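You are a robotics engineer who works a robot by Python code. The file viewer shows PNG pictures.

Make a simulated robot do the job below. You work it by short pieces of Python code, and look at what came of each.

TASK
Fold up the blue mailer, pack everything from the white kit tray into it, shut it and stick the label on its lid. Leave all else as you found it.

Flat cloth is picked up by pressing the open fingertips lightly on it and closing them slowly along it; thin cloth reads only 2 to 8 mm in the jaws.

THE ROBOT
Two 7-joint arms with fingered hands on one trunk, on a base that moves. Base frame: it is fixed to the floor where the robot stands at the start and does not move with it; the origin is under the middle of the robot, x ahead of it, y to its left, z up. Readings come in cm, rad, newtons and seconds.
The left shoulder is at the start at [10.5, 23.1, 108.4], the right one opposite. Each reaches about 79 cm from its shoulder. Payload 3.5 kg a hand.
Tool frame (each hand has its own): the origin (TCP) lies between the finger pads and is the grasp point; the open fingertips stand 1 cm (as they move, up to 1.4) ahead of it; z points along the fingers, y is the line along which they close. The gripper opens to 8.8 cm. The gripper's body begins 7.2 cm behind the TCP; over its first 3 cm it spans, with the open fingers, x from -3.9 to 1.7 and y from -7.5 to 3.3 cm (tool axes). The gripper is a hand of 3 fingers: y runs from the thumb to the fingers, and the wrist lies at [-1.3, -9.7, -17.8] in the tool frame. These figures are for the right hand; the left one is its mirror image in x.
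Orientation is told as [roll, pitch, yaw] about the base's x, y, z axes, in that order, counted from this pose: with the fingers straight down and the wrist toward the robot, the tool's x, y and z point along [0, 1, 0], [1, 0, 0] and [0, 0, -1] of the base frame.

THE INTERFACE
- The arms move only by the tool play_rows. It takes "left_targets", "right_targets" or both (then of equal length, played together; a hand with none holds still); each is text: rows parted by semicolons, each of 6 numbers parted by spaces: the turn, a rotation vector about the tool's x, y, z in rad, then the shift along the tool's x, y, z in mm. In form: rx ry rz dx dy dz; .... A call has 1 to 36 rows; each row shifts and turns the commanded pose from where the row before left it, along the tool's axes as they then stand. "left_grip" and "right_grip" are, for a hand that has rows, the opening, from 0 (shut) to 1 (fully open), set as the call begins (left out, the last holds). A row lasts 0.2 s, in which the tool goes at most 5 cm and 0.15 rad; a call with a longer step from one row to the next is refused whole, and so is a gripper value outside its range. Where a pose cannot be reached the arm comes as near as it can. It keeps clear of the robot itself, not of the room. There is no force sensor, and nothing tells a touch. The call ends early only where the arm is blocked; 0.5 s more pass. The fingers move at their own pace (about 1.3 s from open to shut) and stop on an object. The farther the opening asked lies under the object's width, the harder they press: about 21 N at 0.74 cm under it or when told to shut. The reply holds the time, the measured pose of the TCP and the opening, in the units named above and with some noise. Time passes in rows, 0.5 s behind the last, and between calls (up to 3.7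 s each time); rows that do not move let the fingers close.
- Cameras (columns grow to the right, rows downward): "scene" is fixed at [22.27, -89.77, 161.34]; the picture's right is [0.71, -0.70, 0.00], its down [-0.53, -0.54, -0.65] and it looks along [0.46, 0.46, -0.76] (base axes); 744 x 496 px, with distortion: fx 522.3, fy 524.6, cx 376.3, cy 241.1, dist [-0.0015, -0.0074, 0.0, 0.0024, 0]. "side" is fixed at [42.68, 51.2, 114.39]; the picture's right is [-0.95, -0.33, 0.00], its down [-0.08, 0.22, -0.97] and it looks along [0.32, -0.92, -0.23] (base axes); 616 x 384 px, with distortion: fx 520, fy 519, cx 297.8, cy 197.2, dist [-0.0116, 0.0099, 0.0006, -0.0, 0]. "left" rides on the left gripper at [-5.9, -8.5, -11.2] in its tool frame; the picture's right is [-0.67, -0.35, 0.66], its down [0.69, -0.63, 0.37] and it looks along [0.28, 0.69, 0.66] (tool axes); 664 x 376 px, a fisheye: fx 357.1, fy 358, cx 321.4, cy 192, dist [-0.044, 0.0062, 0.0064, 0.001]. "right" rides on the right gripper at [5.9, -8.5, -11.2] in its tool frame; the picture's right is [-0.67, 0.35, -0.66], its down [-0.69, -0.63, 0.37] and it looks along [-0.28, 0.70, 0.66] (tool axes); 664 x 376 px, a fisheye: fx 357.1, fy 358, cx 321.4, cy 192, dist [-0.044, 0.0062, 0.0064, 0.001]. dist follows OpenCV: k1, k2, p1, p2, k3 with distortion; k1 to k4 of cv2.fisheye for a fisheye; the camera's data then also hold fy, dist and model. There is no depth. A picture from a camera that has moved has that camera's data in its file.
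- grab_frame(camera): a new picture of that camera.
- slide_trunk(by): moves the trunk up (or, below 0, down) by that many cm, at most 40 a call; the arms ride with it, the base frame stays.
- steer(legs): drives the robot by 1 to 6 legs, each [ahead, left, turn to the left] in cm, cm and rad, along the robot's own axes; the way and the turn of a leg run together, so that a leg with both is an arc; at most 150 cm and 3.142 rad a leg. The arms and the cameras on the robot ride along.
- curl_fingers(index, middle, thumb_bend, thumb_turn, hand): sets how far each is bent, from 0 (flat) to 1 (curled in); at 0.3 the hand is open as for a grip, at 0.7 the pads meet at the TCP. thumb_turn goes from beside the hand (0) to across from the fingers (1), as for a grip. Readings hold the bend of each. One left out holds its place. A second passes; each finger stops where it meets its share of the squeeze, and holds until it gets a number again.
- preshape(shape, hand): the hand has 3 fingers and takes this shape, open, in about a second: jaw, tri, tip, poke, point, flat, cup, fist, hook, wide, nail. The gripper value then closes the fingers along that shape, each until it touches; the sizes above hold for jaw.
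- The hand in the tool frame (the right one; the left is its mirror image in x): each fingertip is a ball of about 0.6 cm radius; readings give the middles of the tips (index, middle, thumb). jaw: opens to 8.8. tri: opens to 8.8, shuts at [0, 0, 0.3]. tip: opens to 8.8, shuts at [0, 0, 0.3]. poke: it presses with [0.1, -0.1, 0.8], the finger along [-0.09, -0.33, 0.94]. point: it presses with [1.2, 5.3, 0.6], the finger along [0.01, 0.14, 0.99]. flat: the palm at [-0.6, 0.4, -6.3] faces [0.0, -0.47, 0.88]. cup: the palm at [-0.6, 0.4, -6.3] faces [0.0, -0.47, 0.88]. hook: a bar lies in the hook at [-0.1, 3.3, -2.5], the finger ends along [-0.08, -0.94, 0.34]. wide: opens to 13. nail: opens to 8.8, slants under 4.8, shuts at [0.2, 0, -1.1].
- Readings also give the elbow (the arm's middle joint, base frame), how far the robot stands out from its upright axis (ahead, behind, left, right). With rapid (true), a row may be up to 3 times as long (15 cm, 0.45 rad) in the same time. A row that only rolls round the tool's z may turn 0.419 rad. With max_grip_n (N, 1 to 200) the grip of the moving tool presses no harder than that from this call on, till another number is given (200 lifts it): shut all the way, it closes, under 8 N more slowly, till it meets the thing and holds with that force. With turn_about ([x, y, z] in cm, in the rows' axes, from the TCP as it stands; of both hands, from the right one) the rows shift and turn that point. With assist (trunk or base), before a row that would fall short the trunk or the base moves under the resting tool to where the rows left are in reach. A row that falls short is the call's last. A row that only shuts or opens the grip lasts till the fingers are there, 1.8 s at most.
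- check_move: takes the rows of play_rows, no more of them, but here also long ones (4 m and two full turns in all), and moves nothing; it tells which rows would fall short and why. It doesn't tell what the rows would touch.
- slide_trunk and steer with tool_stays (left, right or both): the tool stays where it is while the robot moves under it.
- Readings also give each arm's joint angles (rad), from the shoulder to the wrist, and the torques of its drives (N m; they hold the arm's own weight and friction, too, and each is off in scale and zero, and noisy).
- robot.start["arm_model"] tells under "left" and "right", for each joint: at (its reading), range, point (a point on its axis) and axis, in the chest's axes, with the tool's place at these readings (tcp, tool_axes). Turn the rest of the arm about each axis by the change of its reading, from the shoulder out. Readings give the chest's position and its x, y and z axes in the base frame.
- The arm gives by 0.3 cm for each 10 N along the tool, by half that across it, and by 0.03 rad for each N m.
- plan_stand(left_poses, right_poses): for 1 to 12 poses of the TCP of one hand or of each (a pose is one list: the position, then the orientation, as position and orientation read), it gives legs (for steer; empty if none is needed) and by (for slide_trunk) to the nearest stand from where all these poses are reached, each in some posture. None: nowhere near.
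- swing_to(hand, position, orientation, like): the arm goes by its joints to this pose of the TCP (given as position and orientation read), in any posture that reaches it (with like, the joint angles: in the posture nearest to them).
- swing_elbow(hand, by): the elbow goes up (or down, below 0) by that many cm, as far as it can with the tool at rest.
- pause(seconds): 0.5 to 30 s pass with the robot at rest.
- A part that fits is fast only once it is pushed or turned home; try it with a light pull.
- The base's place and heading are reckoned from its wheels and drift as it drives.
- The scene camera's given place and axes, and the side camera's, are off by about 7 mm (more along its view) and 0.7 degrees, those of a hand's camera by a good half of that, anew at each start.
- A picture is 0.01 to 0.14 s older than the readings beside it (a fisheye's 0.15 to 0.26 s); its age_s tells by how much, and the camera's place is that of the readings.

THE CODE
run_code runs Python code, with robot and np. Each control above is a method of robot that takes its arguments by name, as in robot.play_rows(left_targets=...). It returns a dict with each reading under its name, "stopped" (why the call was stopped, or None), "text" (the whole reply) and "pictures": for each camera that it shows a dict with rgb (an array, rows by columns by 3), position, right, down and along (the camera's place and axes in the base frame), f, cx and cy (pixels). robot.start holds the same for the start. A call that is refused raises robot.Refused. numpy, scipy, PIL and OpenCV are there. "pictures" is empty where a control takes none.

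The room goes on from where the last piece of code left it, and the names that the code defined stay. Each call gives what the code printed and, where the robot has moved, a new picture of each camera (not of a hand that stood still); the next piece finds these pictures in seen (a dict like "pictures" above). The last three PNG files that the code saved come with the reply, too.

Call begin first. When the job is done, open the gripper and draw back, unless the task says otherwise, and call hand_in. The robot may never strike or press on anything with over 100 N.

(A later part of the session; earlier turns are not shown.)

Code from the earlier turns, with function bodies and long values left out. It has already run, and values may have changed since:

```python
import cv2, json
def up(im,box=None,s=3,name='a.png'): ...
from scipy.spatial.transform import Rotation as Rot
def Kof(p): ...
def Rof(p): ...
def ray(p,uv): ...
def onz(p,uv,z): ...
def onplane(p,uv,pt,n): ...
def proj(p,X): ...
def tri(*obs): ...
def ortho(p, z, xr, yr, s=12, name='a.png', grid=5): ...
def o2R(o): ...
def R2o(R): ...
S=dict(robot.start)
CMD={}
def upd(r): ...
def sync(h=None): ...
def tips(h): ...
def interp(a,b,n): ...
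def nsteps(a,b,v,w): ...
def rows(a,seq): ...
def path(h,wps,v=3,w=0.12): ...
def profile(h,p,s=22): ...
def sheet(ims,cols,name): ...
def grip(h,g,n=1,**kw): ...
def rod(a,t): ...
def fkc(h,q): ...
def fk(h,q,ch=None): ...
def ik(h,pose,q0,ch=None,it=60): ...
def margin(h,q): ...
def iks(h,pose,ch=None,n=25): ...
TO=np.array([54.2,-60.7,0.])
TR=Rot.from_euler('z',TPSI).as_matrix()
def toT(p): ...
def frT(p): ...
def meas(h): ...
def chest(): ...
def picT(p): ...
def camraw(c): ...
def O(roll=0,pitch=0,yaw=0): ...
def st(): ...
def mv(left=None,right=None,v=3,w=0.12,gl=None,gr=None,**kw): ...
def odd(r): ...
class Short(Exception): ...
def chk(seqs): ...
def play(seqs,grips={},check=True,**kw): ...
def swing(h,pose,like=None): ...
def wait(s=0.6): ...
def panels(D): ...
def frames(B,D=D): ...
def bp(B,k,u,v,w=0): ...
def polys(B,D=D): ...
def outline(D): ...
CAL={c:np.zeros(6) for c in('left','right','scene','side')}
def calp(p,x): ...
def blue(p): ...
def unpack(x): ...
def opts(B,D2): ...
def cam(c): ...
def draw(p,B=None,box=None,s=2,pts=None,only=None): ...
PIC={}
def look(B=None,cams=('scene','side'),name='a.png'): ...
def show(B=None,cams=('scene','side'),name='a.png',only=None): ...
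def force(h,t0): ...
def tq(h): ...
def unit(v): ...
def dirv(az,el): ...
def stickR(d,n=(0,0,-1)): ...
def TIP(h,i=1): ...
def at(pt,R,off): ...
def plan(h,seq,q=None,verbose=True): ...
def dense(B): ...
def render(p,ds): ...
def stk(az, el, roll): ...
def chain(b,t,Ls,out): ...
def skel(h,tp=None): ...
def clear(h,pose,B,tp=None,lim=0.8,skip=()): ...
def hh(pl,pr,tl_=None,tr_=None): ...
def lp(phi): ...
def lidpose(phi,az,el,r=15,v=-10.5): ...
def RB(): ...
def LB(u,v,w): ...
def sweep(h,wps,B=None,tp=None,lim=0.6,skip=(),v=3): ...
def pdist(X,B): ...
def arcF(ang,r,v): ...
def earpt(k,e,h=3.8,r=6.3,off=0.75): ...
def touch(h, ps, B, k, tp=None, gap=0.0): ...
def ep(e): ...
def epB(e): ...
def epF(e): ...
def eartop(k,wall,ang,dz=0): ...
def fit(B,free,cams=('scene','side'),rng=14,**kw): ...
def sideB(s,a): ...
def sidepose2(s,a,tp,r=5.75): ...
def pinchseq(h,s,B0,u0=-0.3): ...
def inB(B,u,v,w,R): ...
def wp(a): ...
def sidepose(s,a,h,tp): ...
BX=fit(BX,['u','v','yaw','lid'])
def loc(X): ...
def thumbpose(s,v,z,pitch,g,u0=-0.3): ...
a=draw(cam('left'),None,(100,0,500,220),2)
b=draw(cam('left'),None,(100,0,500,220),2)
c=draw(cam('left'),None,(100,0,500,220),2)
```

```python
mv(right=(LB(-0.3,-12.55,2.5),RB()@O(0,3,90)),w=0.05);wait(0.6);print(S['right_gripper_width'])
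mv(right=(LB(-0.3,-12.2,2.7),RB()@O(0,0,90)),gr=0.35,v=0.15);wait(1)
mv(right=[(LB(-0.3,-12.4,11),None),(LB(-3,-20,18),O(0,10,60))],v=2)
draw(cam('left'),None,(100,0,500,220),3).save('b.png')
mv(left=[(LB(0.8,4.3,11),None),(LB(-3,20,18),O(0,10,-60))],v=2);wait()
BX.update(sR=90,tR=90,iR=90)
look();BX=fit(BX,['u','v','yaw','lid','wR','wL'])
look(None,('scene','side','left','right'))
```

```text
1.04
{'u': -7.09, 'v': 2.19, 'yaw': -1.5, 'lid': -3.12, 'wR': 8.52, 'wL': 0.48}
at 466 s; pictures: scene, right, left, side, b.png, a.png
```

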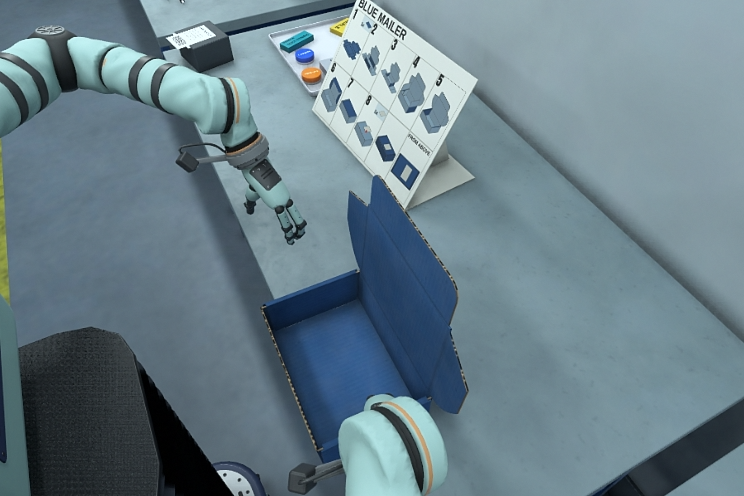

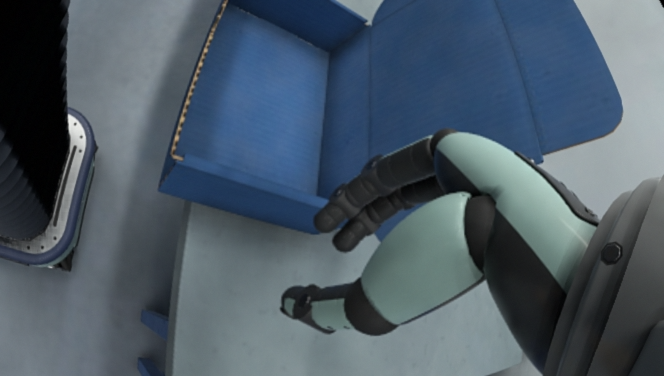

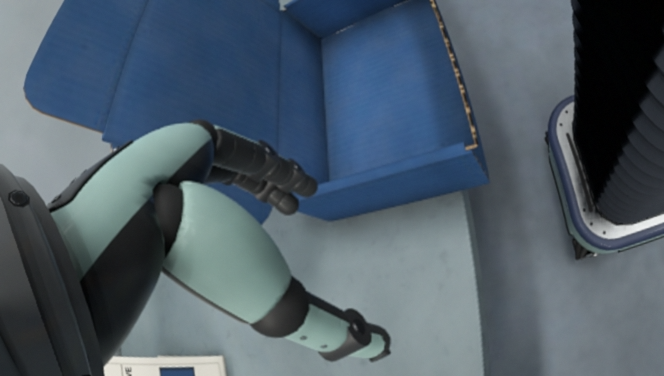

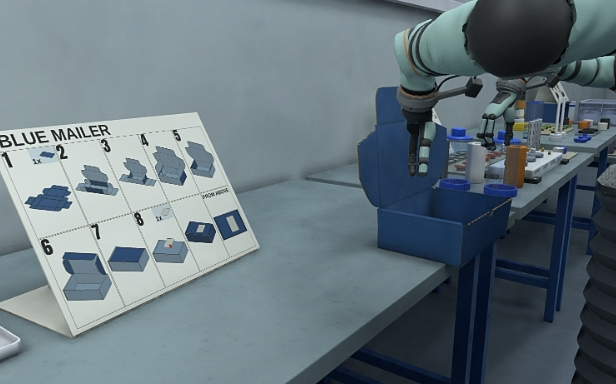

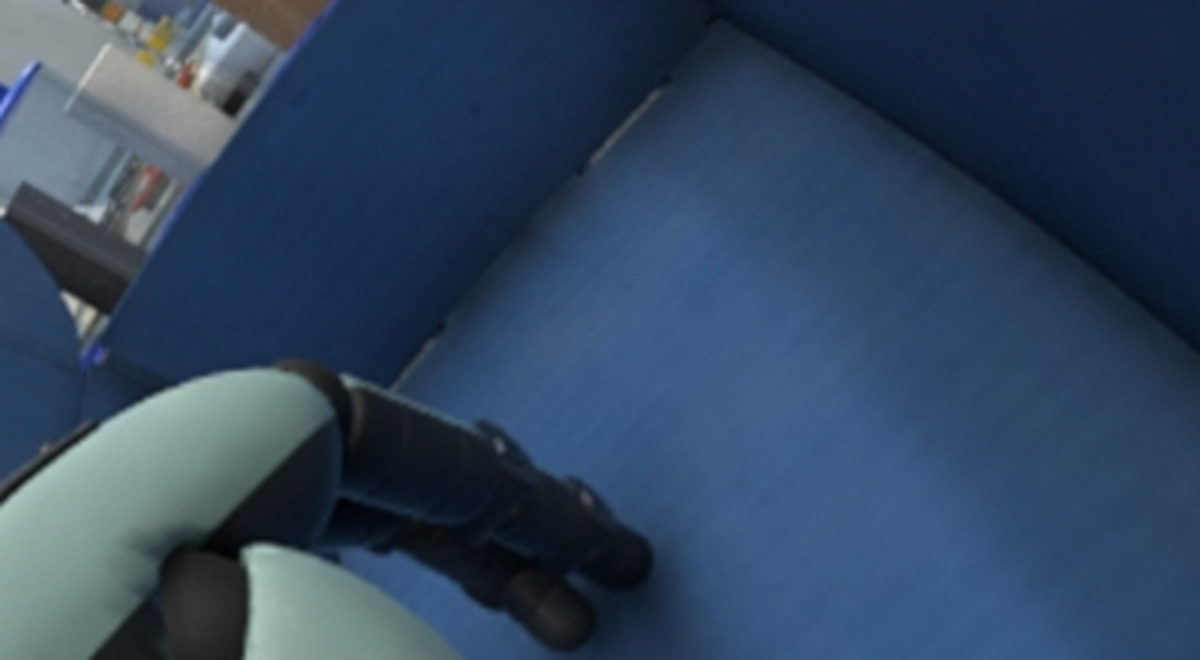

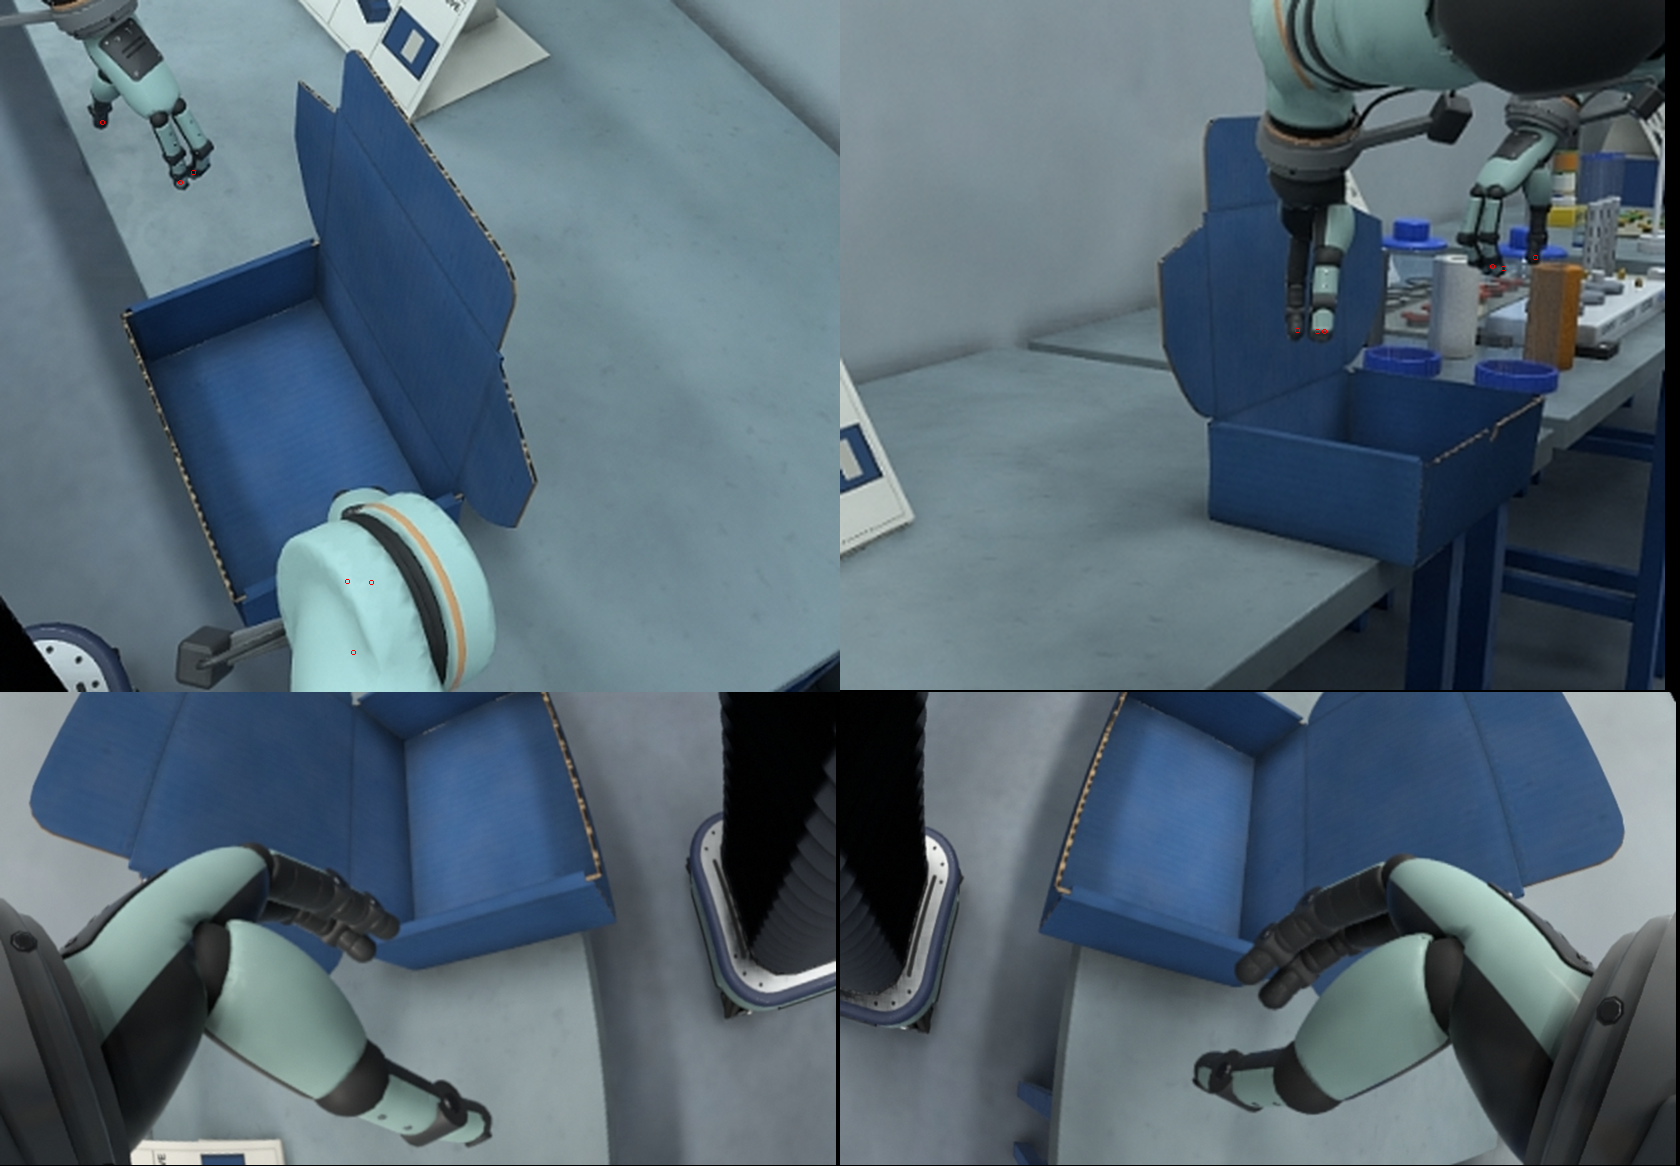

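```python
mv(left=[(LB(-1,12.6,13),RB()@O(0,0,-90))],right=[(LB(-1,-12.6,13),RB()@O(0,0,90))],gl=0.35,gr=0.35,v=2)
mv(left=(LB(-1,12.6,5),None),right=(LB(-1,-12.6,5),None),v=1.5)
play({'left':[CMD['left']],'right':[CMD['right']]},{'left':0,'right':0},max_grip_n=10);wait(0.5)
print(S['left_gripper_width'],S['right_gripper_width'])
B1=dict(BX,u=-0.5,v=2.2,yaw=0,z=80.3)
mv(left=inB(B1,-1,12.6,5,O(0,0,-90)),right=inB(B1,-1,-12.6,5,O(0,0,90)),v=0.7)
play({'left':[CMD['left']],'right':[CMD['right']]},{'left':0.35,'right':0.35},max_grip_n=200)
mv(left=(CMD['left'][0]+[0,0,8],None),right=(CMD['right'][0]+[0,0,8],None),v=2)
mv(left=((-12,24,104),O(0,10,-40)),right=((-12,-22,104),O(0,10,40)),gl=1,gr=1);wait()
look(None,('scene','side','left','right'));BX=fit(dict(B1,z=80.2),['u','v','yaw','lid'],('scene','side','left','right'));show(BX,('scene','side','left','right'))
REF=dict(PIC)
sc2=PIC['scene']
for nm,uv,z in[('trayNL',(269,33),82),('trayNR',(311,95),82),('teal',(297,40),82.5),('blue',(304.5,54),83),('orange',(311.5,73.5),83),('yellow',(341,25),82.5),('dispNR',(200,72.5),80),('dispFR',(233.5,60),80)]: print(nm,onz(sc2,uv,z))
```

```text
0.58 0.57
{'u': -0.31, 'v': 2.57, 'yaw': -0.74, 'lid': -2.16}
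trayNL [ 17.92 110.53  82.  ]
trayNR [17.19 75.42 82.  ]
teal [ 23.64 102.09  82.5 ]
blue [22.49 93.12 83.  ]
orange [20.55 83.12 83.  ]
yellow [ 38.71 104.37  82.5 ]
dispNR [ -5.51 102.18  80.  ]
dispFR [  4.73 104.25  80.  ]
at 481 s; pictures: scene, right, left, side, a.png
```

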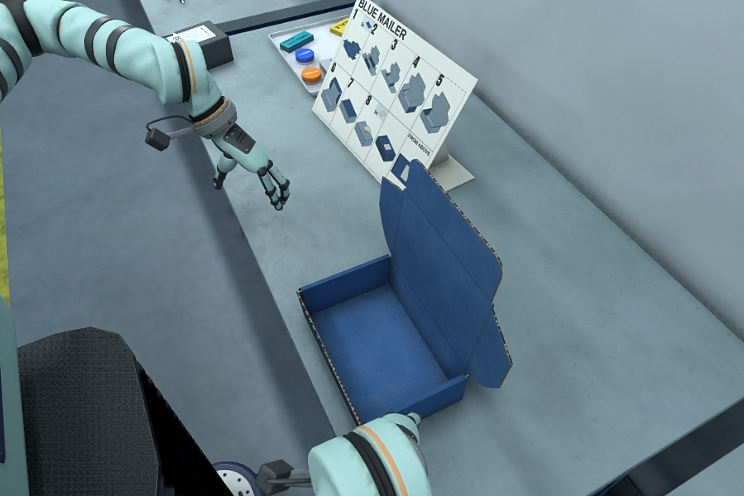

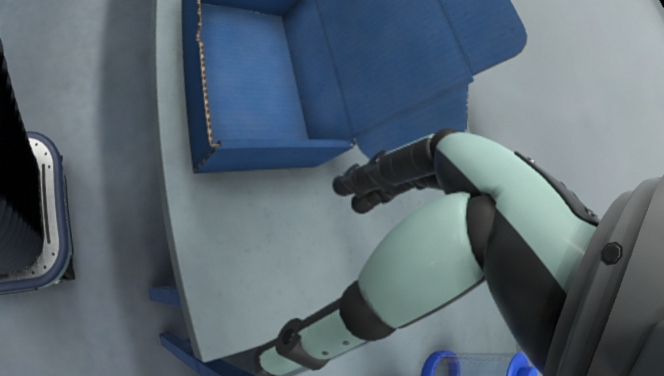

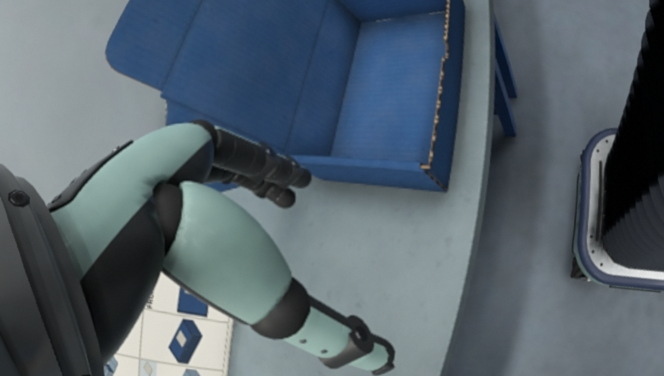

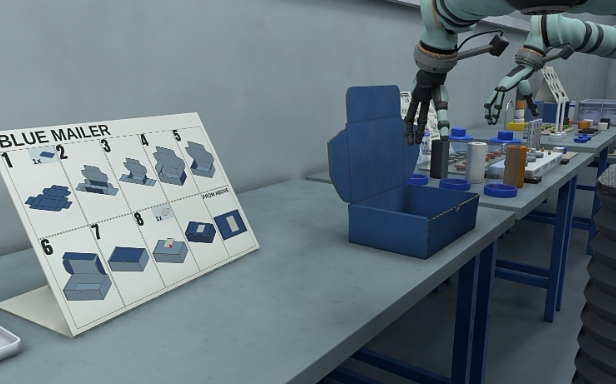

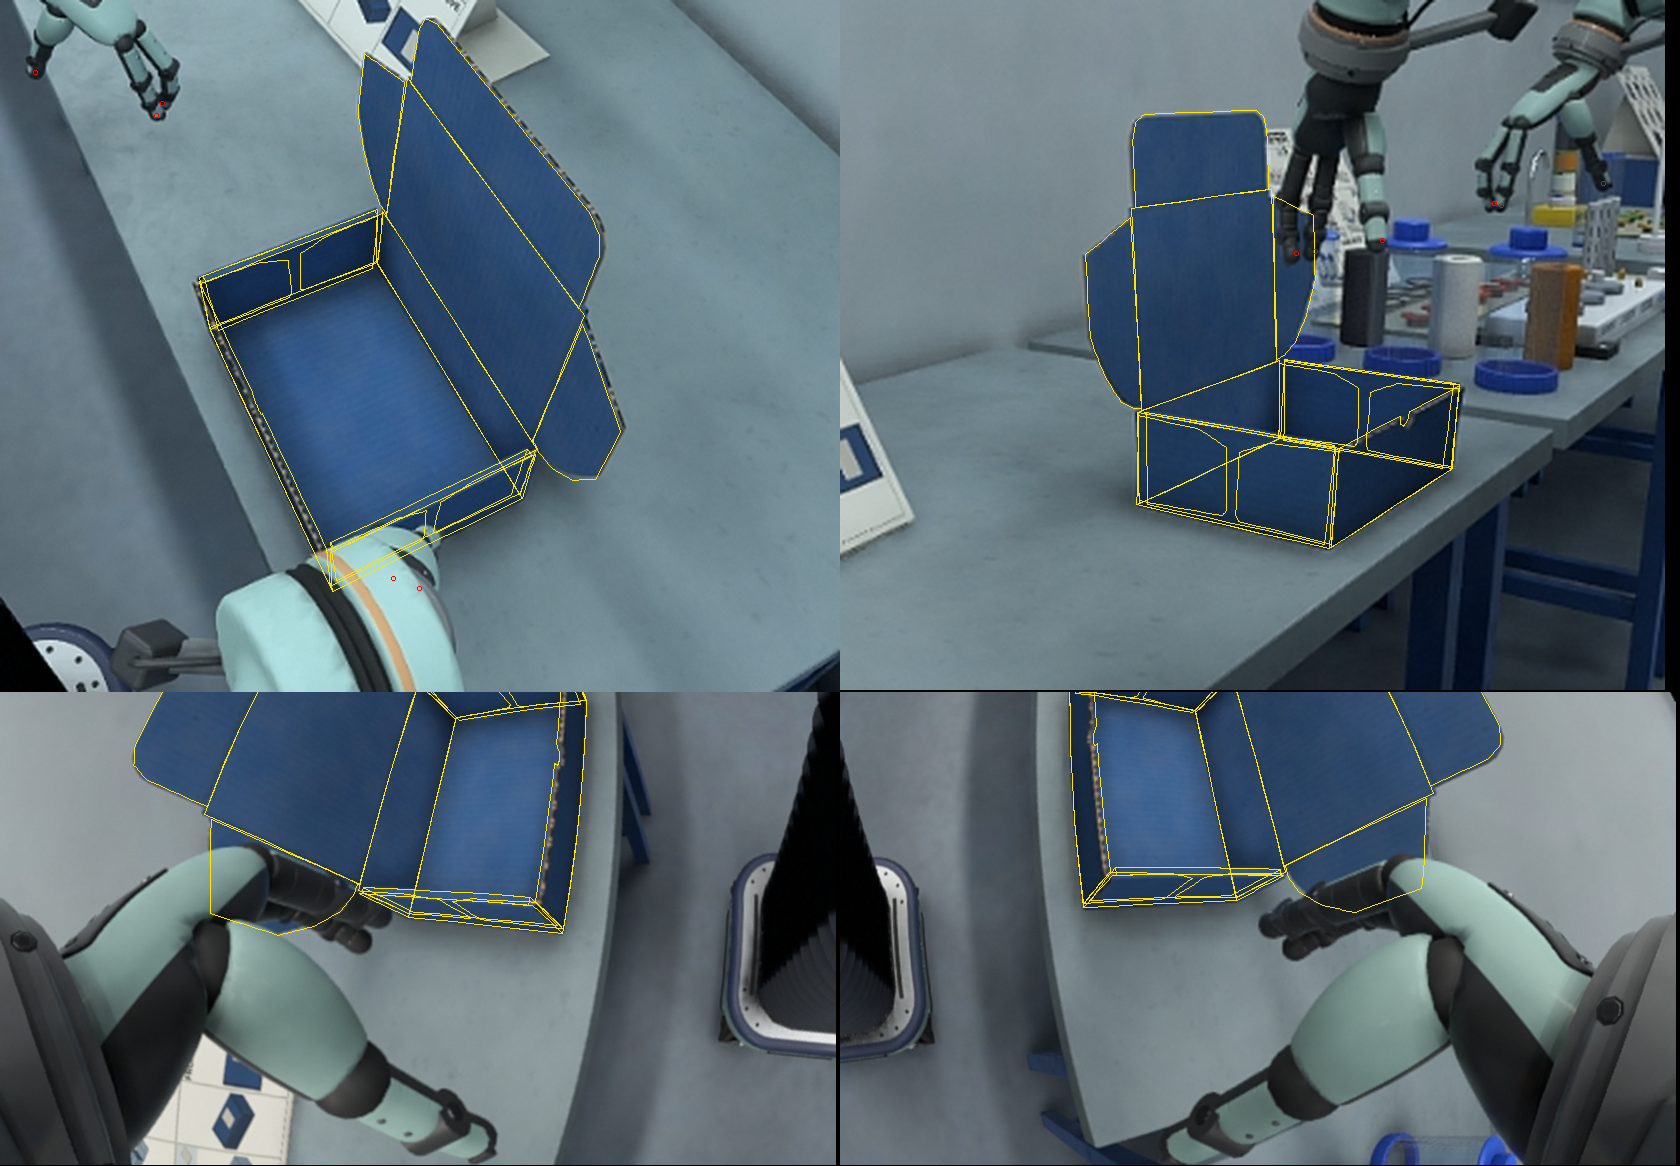

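```python
FIX={c:{k:v for k,v in PIC[c].items() if k in('position','right','down','along')} for c in('scene','side')}
def cam(c):
    p=camraw(c)
    if c in FIX: p.update(FIX[c]);return p
    return calp(p,CAL[c])
def base():
    x,y,h=S['robot x, y, heading'];p=toT([x,y,0]);return p[0],p[1],h-np.arctan2(TR[1,0],TR[0,0])
def goto(u,v,order='uv'):
    legs=[]
    u0,v0,h=base()
    for a in order:
        du,dv=(u-u0,0) if a=='u' else (0,v-v0)
        if abs(du)+abs(dv)<0.8: continue
        legs.append([float(du*np.cos(h)+dv*np.sin(h)),float(-du*np.sin(h)+dv*np.cos(h)),0.0])
    if legs:
        r=upd(robot.steer(legs=legs));sync()
        if r['stopped'] or odd(r): print('steer',r['stopped'],odd(r))
    print('base',np.round(base(),3))
print(base())
goto(-45,96,'vu');st()
mv(left=((2,104,106),O(0,0,-25)),right=((0,84,106),O(0,0,25)));wait()
V1={c:cam(c) for c in('left','right','scene')}
sheet([draw(V1['left'],None,None,1.5),draw(V1['right'],None,None,1.5)],2,'a.png')
```

```text
(np.float64(-51.0079916732547), np.float64(0.8203569108505868), np.float64(0.013000000000000012))
base [-44.    95.75  -0.  ]
left [ -4.11 118.42 103.93] [ -0.2  10.3 -40.6] err [0. 0. 0.] w 8.25 q [ 0.95  1.42 -0.86  2.23  1.76 -1.3   0.72] elb [-25.95 146.45 124.19]
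right [ -5.17  72.4  104.2 ] [ 0.3 10.3 39. ] err [0. 0. 0.] w 8.7 q [ 0.76  1.35 -0.62  2.26  1.78 -1.47  0.79] elb [-27.01  44.43 120.67]
at 490 s; pictures: scene, right, left, side, a.png
```

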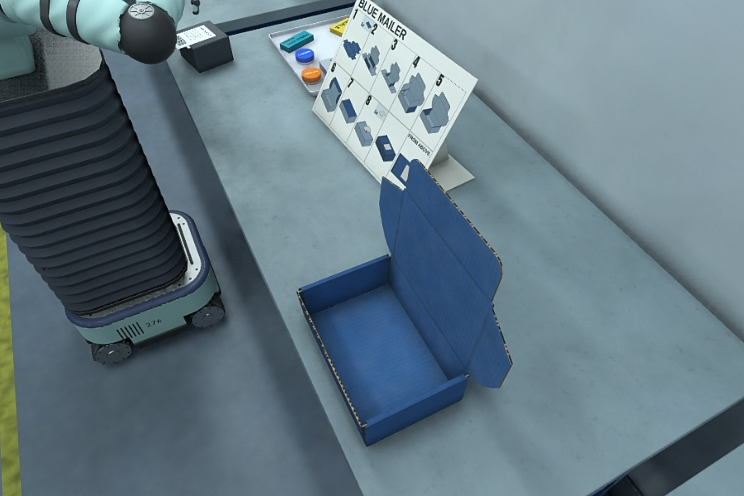

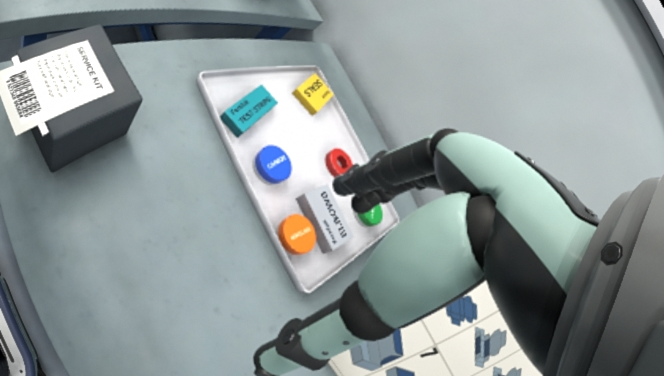

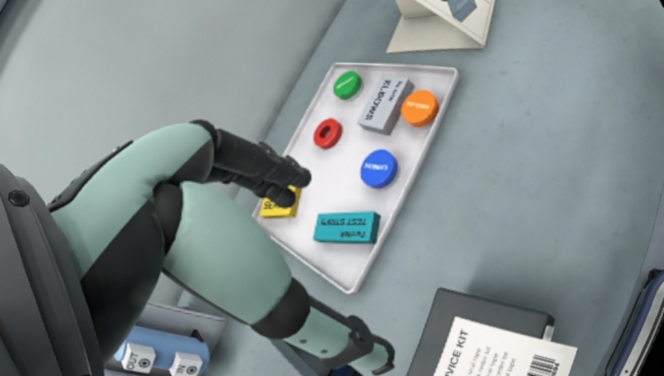

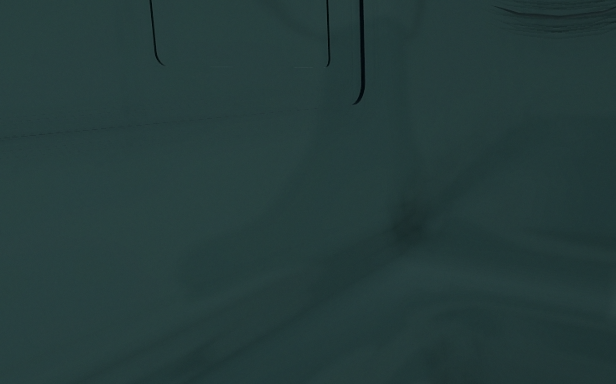

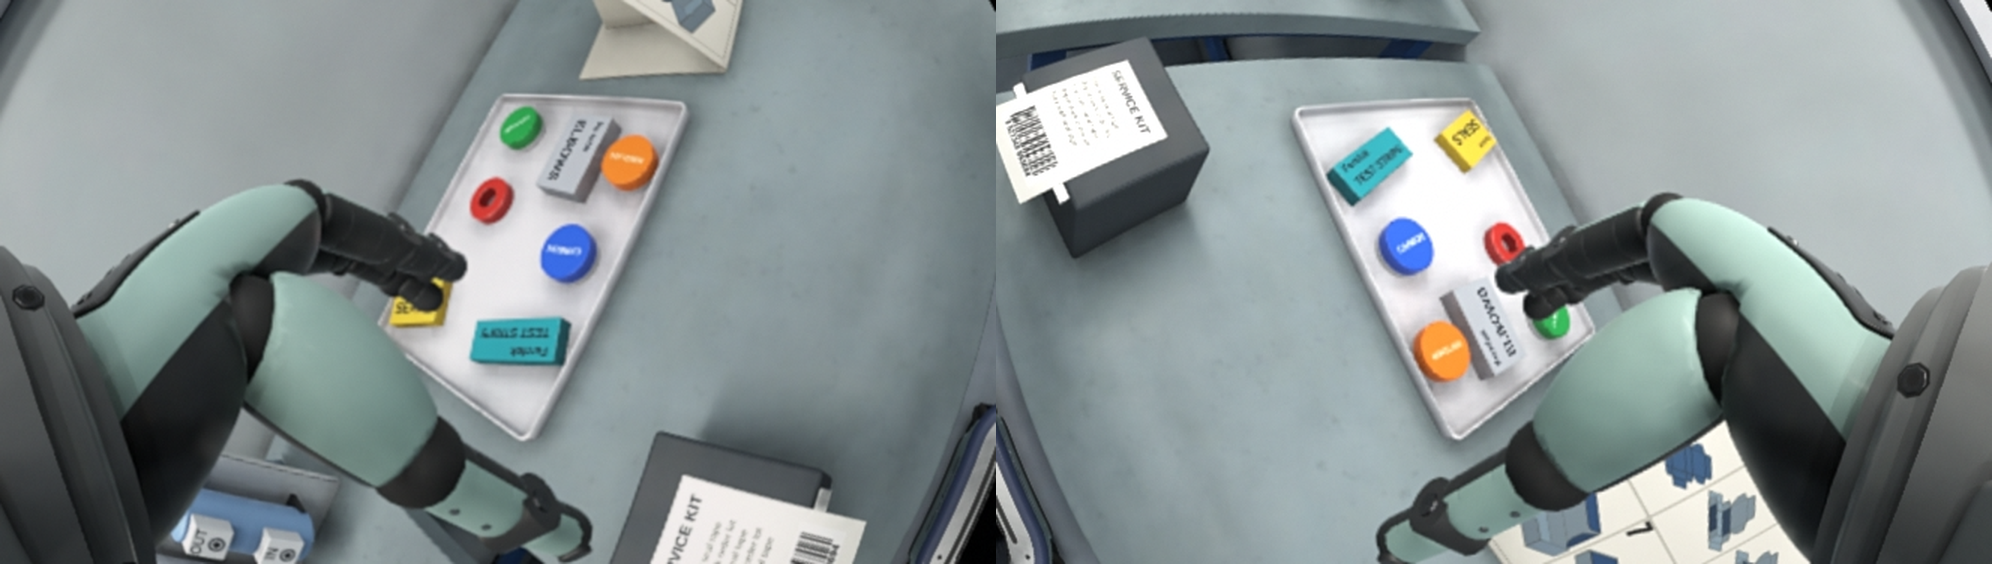

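```python
sd0=dict(REF['side']);sd0['rgb']=robot.start['pictures']['side']['rgb']
for uv in[(456,340),(477,340),(491,340)]: print('leg',[onplane(sd0,uv,(0,vv,0),(0,1,0)) for vv in(-22,-28)])
p=V1['scene'];print('base front',onz(p,(222,290),18),onz(p,(190,213),22),onz(p,(225,315),5))
r=upd(robot.slide_trunk(by=-9,tool_stays='both'));print(r['stopped'],chest()[0])
mv(left=((19,103,100),O(0,0,-20)));wait()
V2=cam('left')
mv(left=((17,96,99),O(0,8,-5)));wait()
V3=cam('left')
a=ortho(V2,82.5,(14,46),(72,114),20,'a.png',2);b=ortho(V3,82.5,(14,46),(72,114),20,'a.png',2);c=ortho(V1['right'],82.5,(14,46),(72,114),20,'a.png',2);d=ortho(V1['left'],82.5,(14,46),(72,114),20,'a.png',2)
sheet([a,b,c,d],2,'a.png')
```

```text
leg [array([ -2.8 , -22.  ,  45.02]), array([ -0.78, -28.  ,  41.7 ])]
leg [array([ -8.23, -22.  ,  46.81]), array([ -6.47, -28.  ,  43.58])]
leg [array([-11.69, -22.  ,  47.96]), array([-10.1 , -28.  ,  44.78])]
base front [-20.63  76.28  18.  ] [-21.6 111.7  22. ] [-22.68  75.69   5.  ]
None [-42.13  95.44 114.4 ]
at 496 s; pictures: scene, left, side, a.png
```

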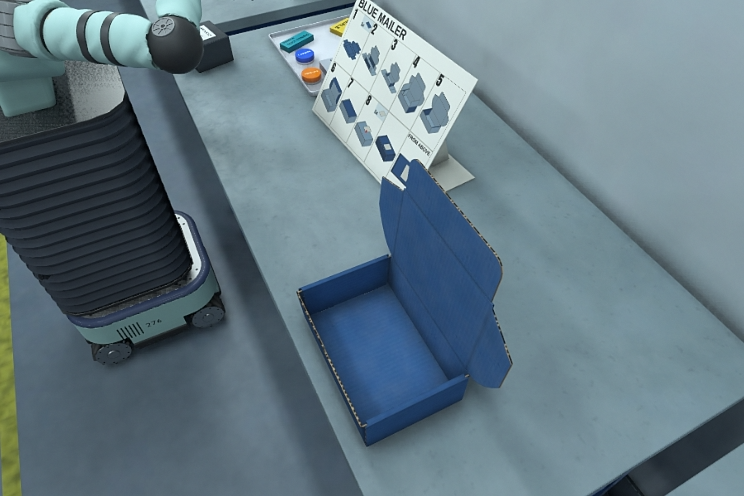

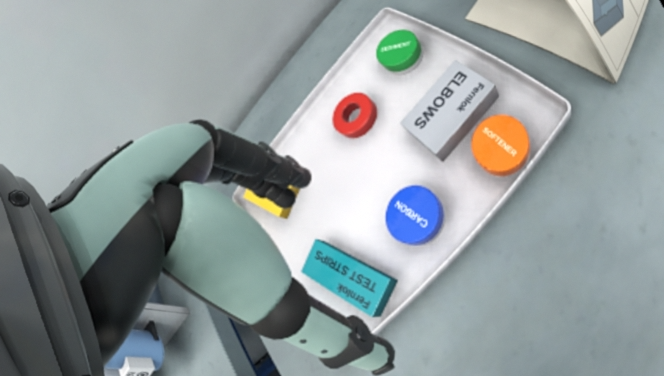

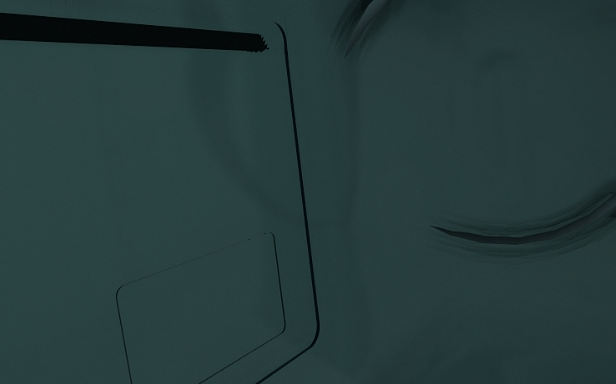

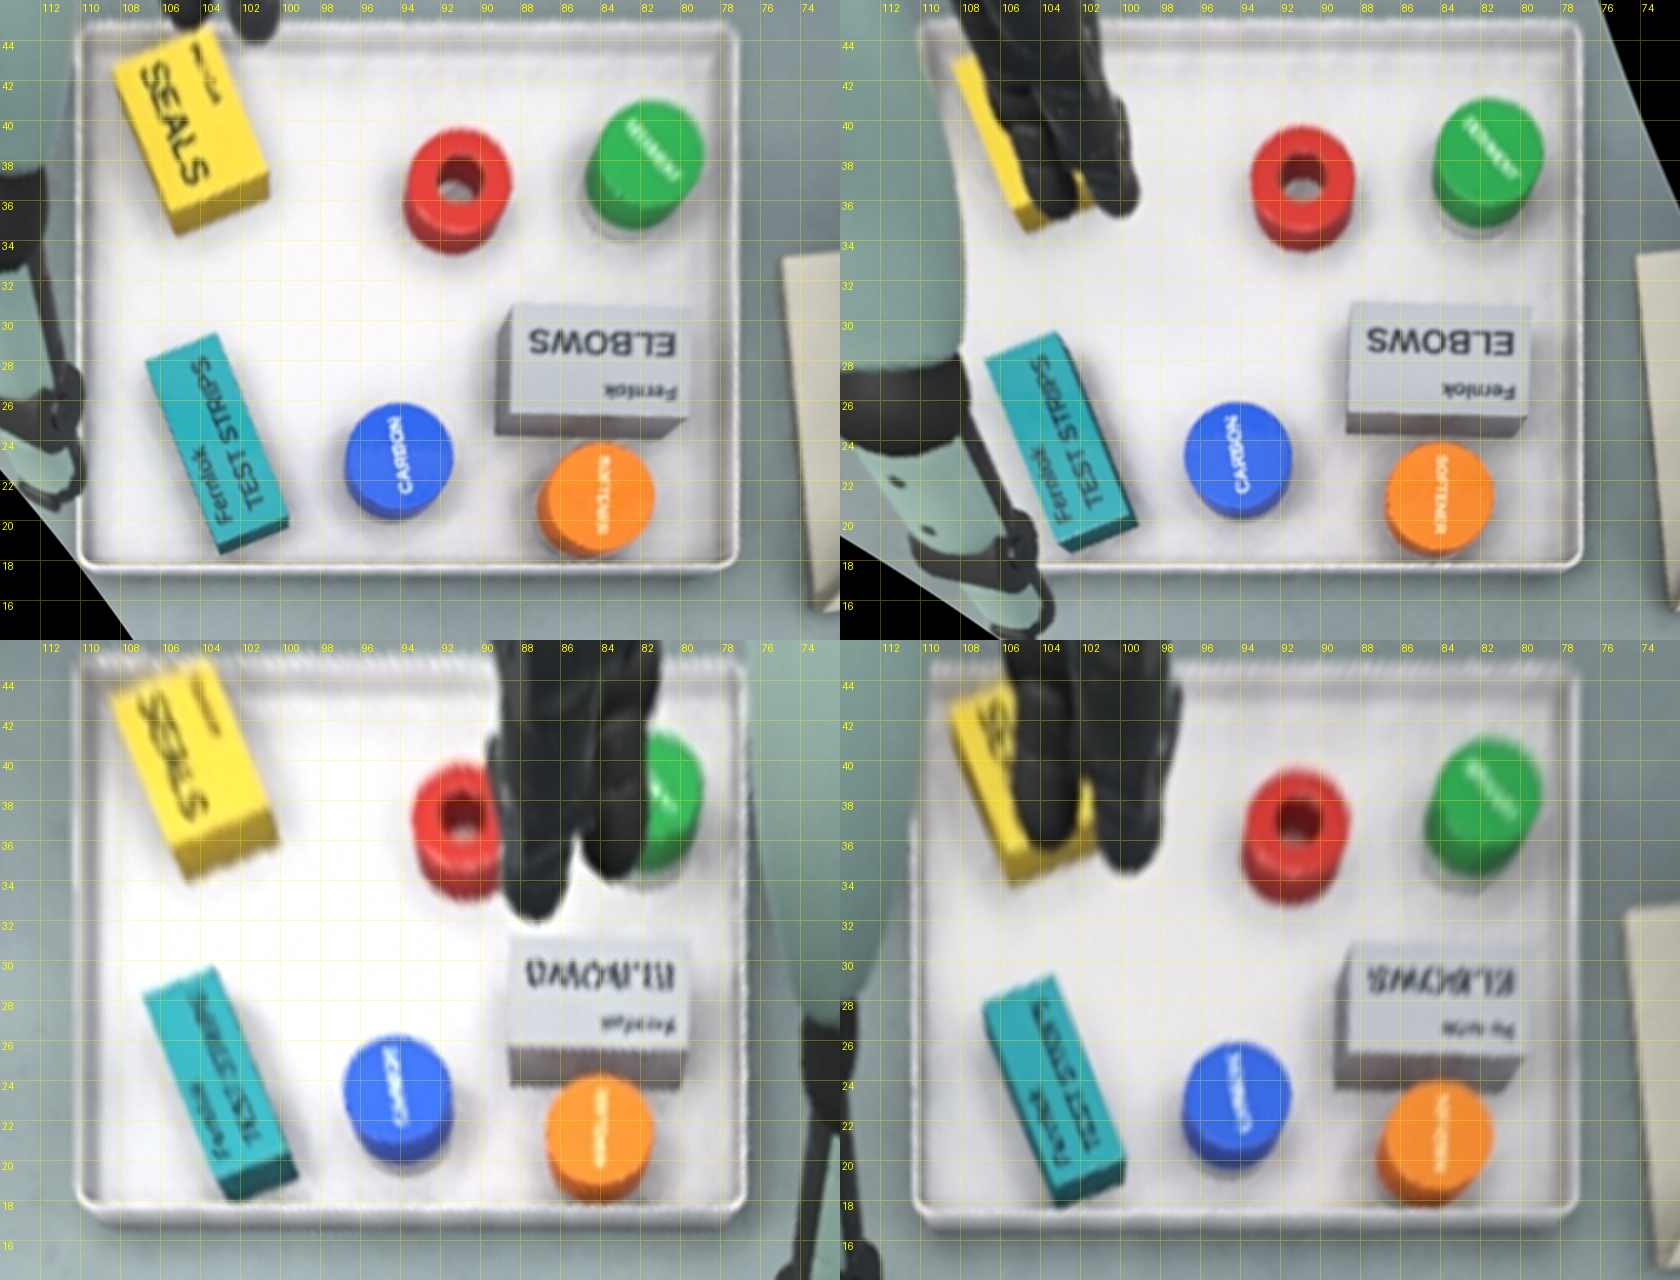

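```python
IT={'teal':dict(u=24.05,v=103.15,a=21.4,L=9.9,W=3.7,z0=80.4,z1=82.4,hue=92),
'yellow':dict(u=40.1,v=104.5,a=23,L=7.7,W=5.1,z0=80.4,z1=82.6,hue=26),
'grey':dict(u=27.8,v=84.1,a=89,L=8.8,W=5.4,z0=80.4,z1=82.8,hue=None),
'blue':dict(u=23.2,v=94.05,a=0,L=5.3,W=None,z0=81.4,z1=82.7,hue=113),
'orange':dict(u=21.2,v=83.95,a=0,L=5.3,W=None,z0=81.4,z1=82.7,hue=13),
'red':dict(u=37.1,v=90.9,a=0,L=5.1,W=None,z0=80.4,z1=82.2,hue=0),
'green':dict(u=38.3,v=81.4,a=0,L=5.3,W=None,z0=81.4,z1=82.7,hue=68)}
def ipts(m):
    if m['W'] is None: t=np.linspace(0,6.283,24,endpoint=False);q=np.c_[np.cos(t),np.sin(t)]*m['L']/2
    else:
        q=np.array([[1,1],[1,-1],[-1,-1],[-1,1]])*[m['L']/2,m['W']/2];a=np.radians(m['a']);q=q@np.array([[np.cos(a),np.sin(a)],[-np.sin(a),np.cos(a)]])
    q=q+[m['u'],m['v']];return np.r_[np.c_[q,np.full(len(q),m['z1'])],np.c_[q,np.full(len(q),m['z0'])]]
def cmask(p,hue):
    h=cv2.cvtColor(np.asarray(p['rgb']),cv2.COLOR_RGB2HSV).astype(float);dh=np.abs((h[...,0]-hue+90)%180-90)
    m=(dh<8)*np.clip((h[...,1]-70)/60,0,1)*(h[...,2]>45);return cv2.morphologyEx(m.astype(np.float32),cv2.MORPH_CLOSE,np.ones((3,3)))
def icost(p,w,X):
    hull=cv2.convexHull(np.round(np.clip(proj(p,X),-2000,2000)*16).astype(np.int32));m=np.zeros(w.shape,np.uint8);cv2.fillConvexPoly(m,hull,255,cv2.LINE_AA,4);return float((m*w).sum())/255
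def descend(cost,x,sc_,steps=(1,.5,.25,.12,.06,.03)):
    x=np.array(x,float);c=cost(x)
    for s in steps:
        for rep in range(12):
            imp=False
            for i in range(len(x)):
                for sg in(1,-1):
                    y=x.copy();y[i]+=sg*s*sc_[i];cy=cost(y)
                    if cy<c-.02: x,c,imp=y,cy,True;break
            if not imp:break
    return x,c
def wmap(p,hue):
    m=cmask(p,hue);dark=(np.asarray(p['rgb']).max(2)<75);return (0.6*(1-m)*(~dark)-m).astype(np.float32)
pics=[V1['left'],V1['right'],V2,V3]
for k,m in IT.items():
    if m['hue'] is None: continue
    W=[wmap(p,m['hue']) for p in pics];fr=['u','v','z1','z0','L']+(['a','W'] if m['W'] else [])
    x,c=descend(lambda x:sum(icost(p,w,ipts({**m,**dict(zip(fr,x))})) for p,w in zip(pics,W)),[m[f] for f in fr],[3 if f=='a' else .4 for f in fr])
    m.update({f:round(float(v),2) for f,v in zip(fr,x)});print(k,m)
def shiftT(du,dv,dth,c):
    # things were seen at c+Rz(dth)(X-c)+d in the present frame: move the frame so that they read X again
    global TO,TR
    Rz=Rot.from_euler('z',dth).as_matrix();c=np.array([*c,0.]);t=c-Rz@c+[du,dv,0]
    TO=TO+TR@t;TR=TR@Rz;sync()
def relocate_tray(names,cams=('left','right')):
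    pics=[cam(c) for c in cams];ms=[IT[n] for n in names if IT[n]['hue'] is not None];W=[[wmap(p,m['hue']) for p in pics] for m in ms];c=np.mean([[m['u'],m['v']] for m in ms],0)
    def cost(x):
        Rz=Rot.from_euler('z',x[2]).as_matrix();cc=np.r_[c,0]
        return sum(icost(p,w,(ipts(m)-cc)@Rz.T+cc+[x[0],x[1],0]) for m,ws in zip(ms,W) for p,w in zip(pics,ws))+(x[2]/0.01)**2*3
    x,cc=descend(cost,[0,0,0],[2,2,.02]);print('tray shift',x.round(3),round(cc));shiftT(*x,c)
    return {n:cam(n) for n in cams}
def ishow(p,names,s=1.26,box=None): return draw(p,None,box,s,pts=np.concatenate([ipts(IT[n])[:len(ipts(IT[n]))//2][::(3 if IT[n]['W'] is None else 1)] for n in names]))
print('label',[tri((V1['left'],a),(V1['right'],b)) for a,b in[((456,317),(104,88)),((577,347),(18,135))]])
mv(left=((2,108,108),O(0,0,-25)),right=((0,84,108),O(0,0,25)))
goto(-36,103,'vu')
r=upd(robot.slide_trunk(by=-7));sync();print(r['stopped'],chest()[0]);st()
```

```text
teal {'u': 24.1, 'v': 103.2, 'a': 21.79, 'L': 9.55, 'W': 3.7, 'z0': 80.95, 'z1': 82.55, 'hue': 92}
yellow {'u': 40.48, 'v': 104.6, 'a': 22.25, 'L': 8.0, 'W': 5.3, 'z0': 81.02, 'z1': 82.14, 'hue': 26}
blue {'u': 23.07, 'v': 94.1, 'a': 0, 'L': 5.18, 'W': None, 'z0': 81.7, 'z1': 82.81, 'hue': 113}
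orange {'u': 21.18, 'v': 84.06, 'a': 0, 'L': 5.3, 'W': None, 'z0': 81.54, 'z1': 82.72, 'hue': 13}
red {'u': 37.45, 'v': 90.9, 'a': 0, 'L': 5.05, 'W': None, 'z0': 80.89, 'z1': 82.1, 'hue': 0}
green {'u': 38.46, 'v': 81.45, 'a': 0, 'L': 5.11, 'W': None, 'z0': 81.3, 'z1': 82.4, 'hue': 68}
label [(array([  1.02, 105.29,  88.97]), [0.29, 0.29]), (array([ -8.99, 102.97,  88.  ]), [0.22, 0.22])]
base [-35.97 103.11   0.  ]
None [-31.69 102.73 107.07]
left [  9.28 115.38 101.29] [  0.1  -0.1 -25. ] err [0. 0. 0.] w 8.25 q [ 1.73  1.32 -0.98  2.31  1.88 -1.59  1.5 ] elb [ -6.02 148.37 114.98]
right [  7.28  91.07 101.39] [-0.2 -0.  24.9] err [0. 0. 0.] w 8.7 q [ 1.76  1.3  -1.    2.36  1.9  -1.63  1.59] elb [ -5.87  57.9  115.44]
at 502 s; pictures: scene, right, left, side
```

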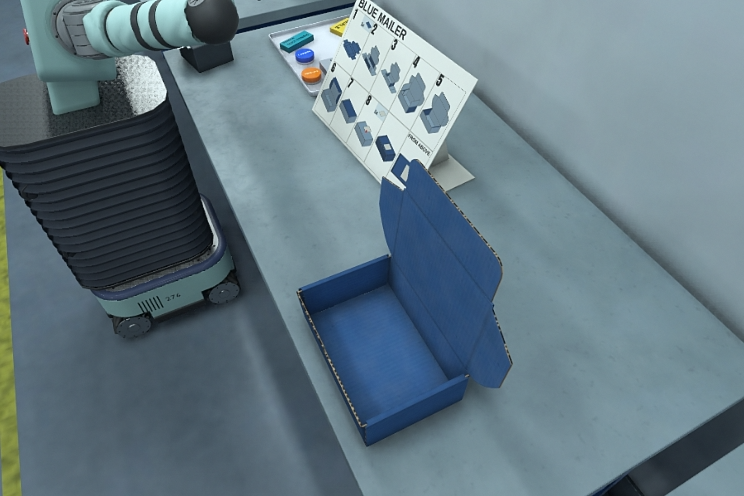

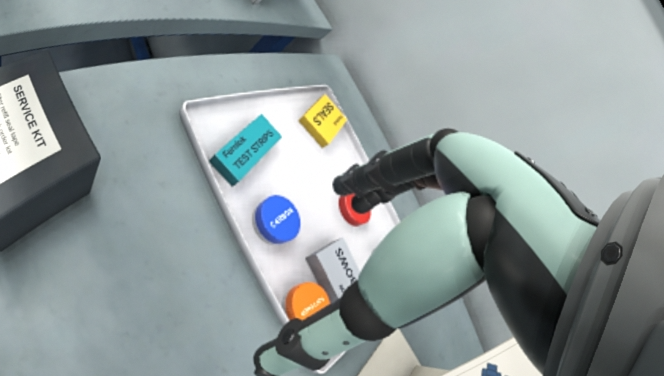

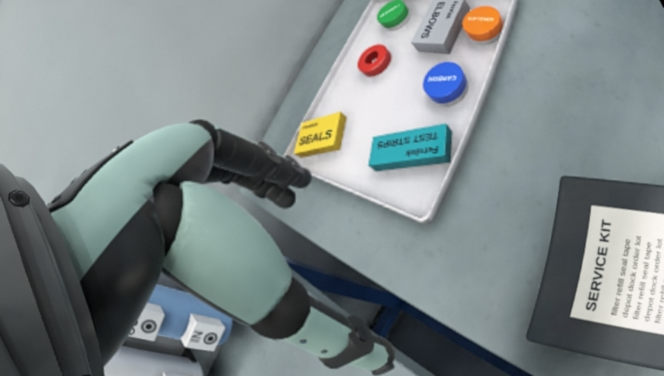

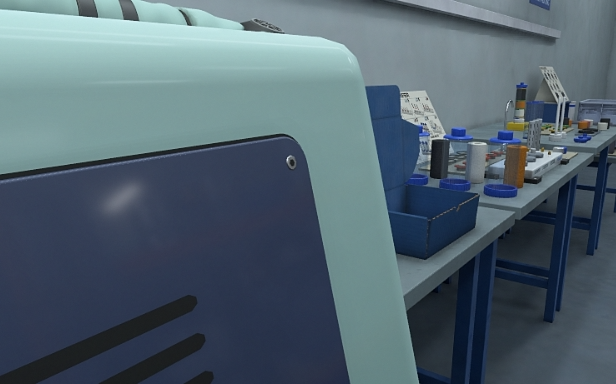

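```python
TBOX=(TO.copy(),TR.copy())
left_in=['teal','yellow','grey','blue','orange','red','green']
pp=relocate_tray(left_in)
HOME={'left':((6,112,101),O(0,0,-25)),'right':((6,90,101),O(0,0,25))}
def hover(h,n,yaw,roll=0,pitch=0,dz=7):
    m=IT[n];R=O(roll,pitch,yaw);off=np.array([-0.2 if h=='right' else 0.2,0,0.25])
    return at((m['u'],m['v'],81.55+dz),R,off)
def pick(h,n,yaw,zf=None,extra=2.2,R=None,wid=None):
    m=IT[n];wd=wid or m['W'] or m['L'];ps=hover(h,n,yaw)
    if R is not None: ps=at((m['u'],m['v'],88.55),R,np.array([-0.2 if h=='right' else 0.2,0,0.25]))
    mv(**{h:[(ps[0]+[0,0,6],ps[1]),ps],'g'+h[0]:min(1,(wd+extra)/8.8)},v=2.5)
    e=toT(S[h+'_elbow']);print('elbow',e);assert e[2]>95
    P_=lambda z:(ps[0]+[0,0,z-88.55],ps[1])
    mv(**{h:P_(82.4)},v=1.2);wait(0.5);t=tq(h)
    z=zf
    if zf is None:
        for z in np.arange(82.0,80.6,-0.25):
            mv(**{h:P_(z)});f=force(h,t);print(round(z,2),tips(h)[:,2],f)
            if f[2]>4: break
        z=z+0.5
    mv(**{h:P_(z)},v=0.5)
    play({h:[CMD[h]]},{h:0},max_grip_n=14);wait(0.5);w0=S[h+'_gripper_width']
    mv(**{h:P_(z+2)},v=0.6);mv(**{h:P_(z+10)},v=1.5)
    print(n,'z',z,'width',w0,S[h+'_gripper_width']);HELD[h]=dict(n=n,z=z,R=ps[1]);return z
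HELD={}
zf=pick('right','blue',20)
sheet([draw(cam('right'),None,None,1.26),draw(cam('left'),None,None,1.26)],2,'a.png')
```

```text
tray shift [-0.32  0.06 -0.  ] -13892
elbow [  0.65  64.39 105.4 ]
82.0 [81.93 82.09 82.27] [-2.21 -2.84  7.38]
blue z 82.5 width 5.35 5.33
at 513 s; pictures: scene, right, side, a.png
```

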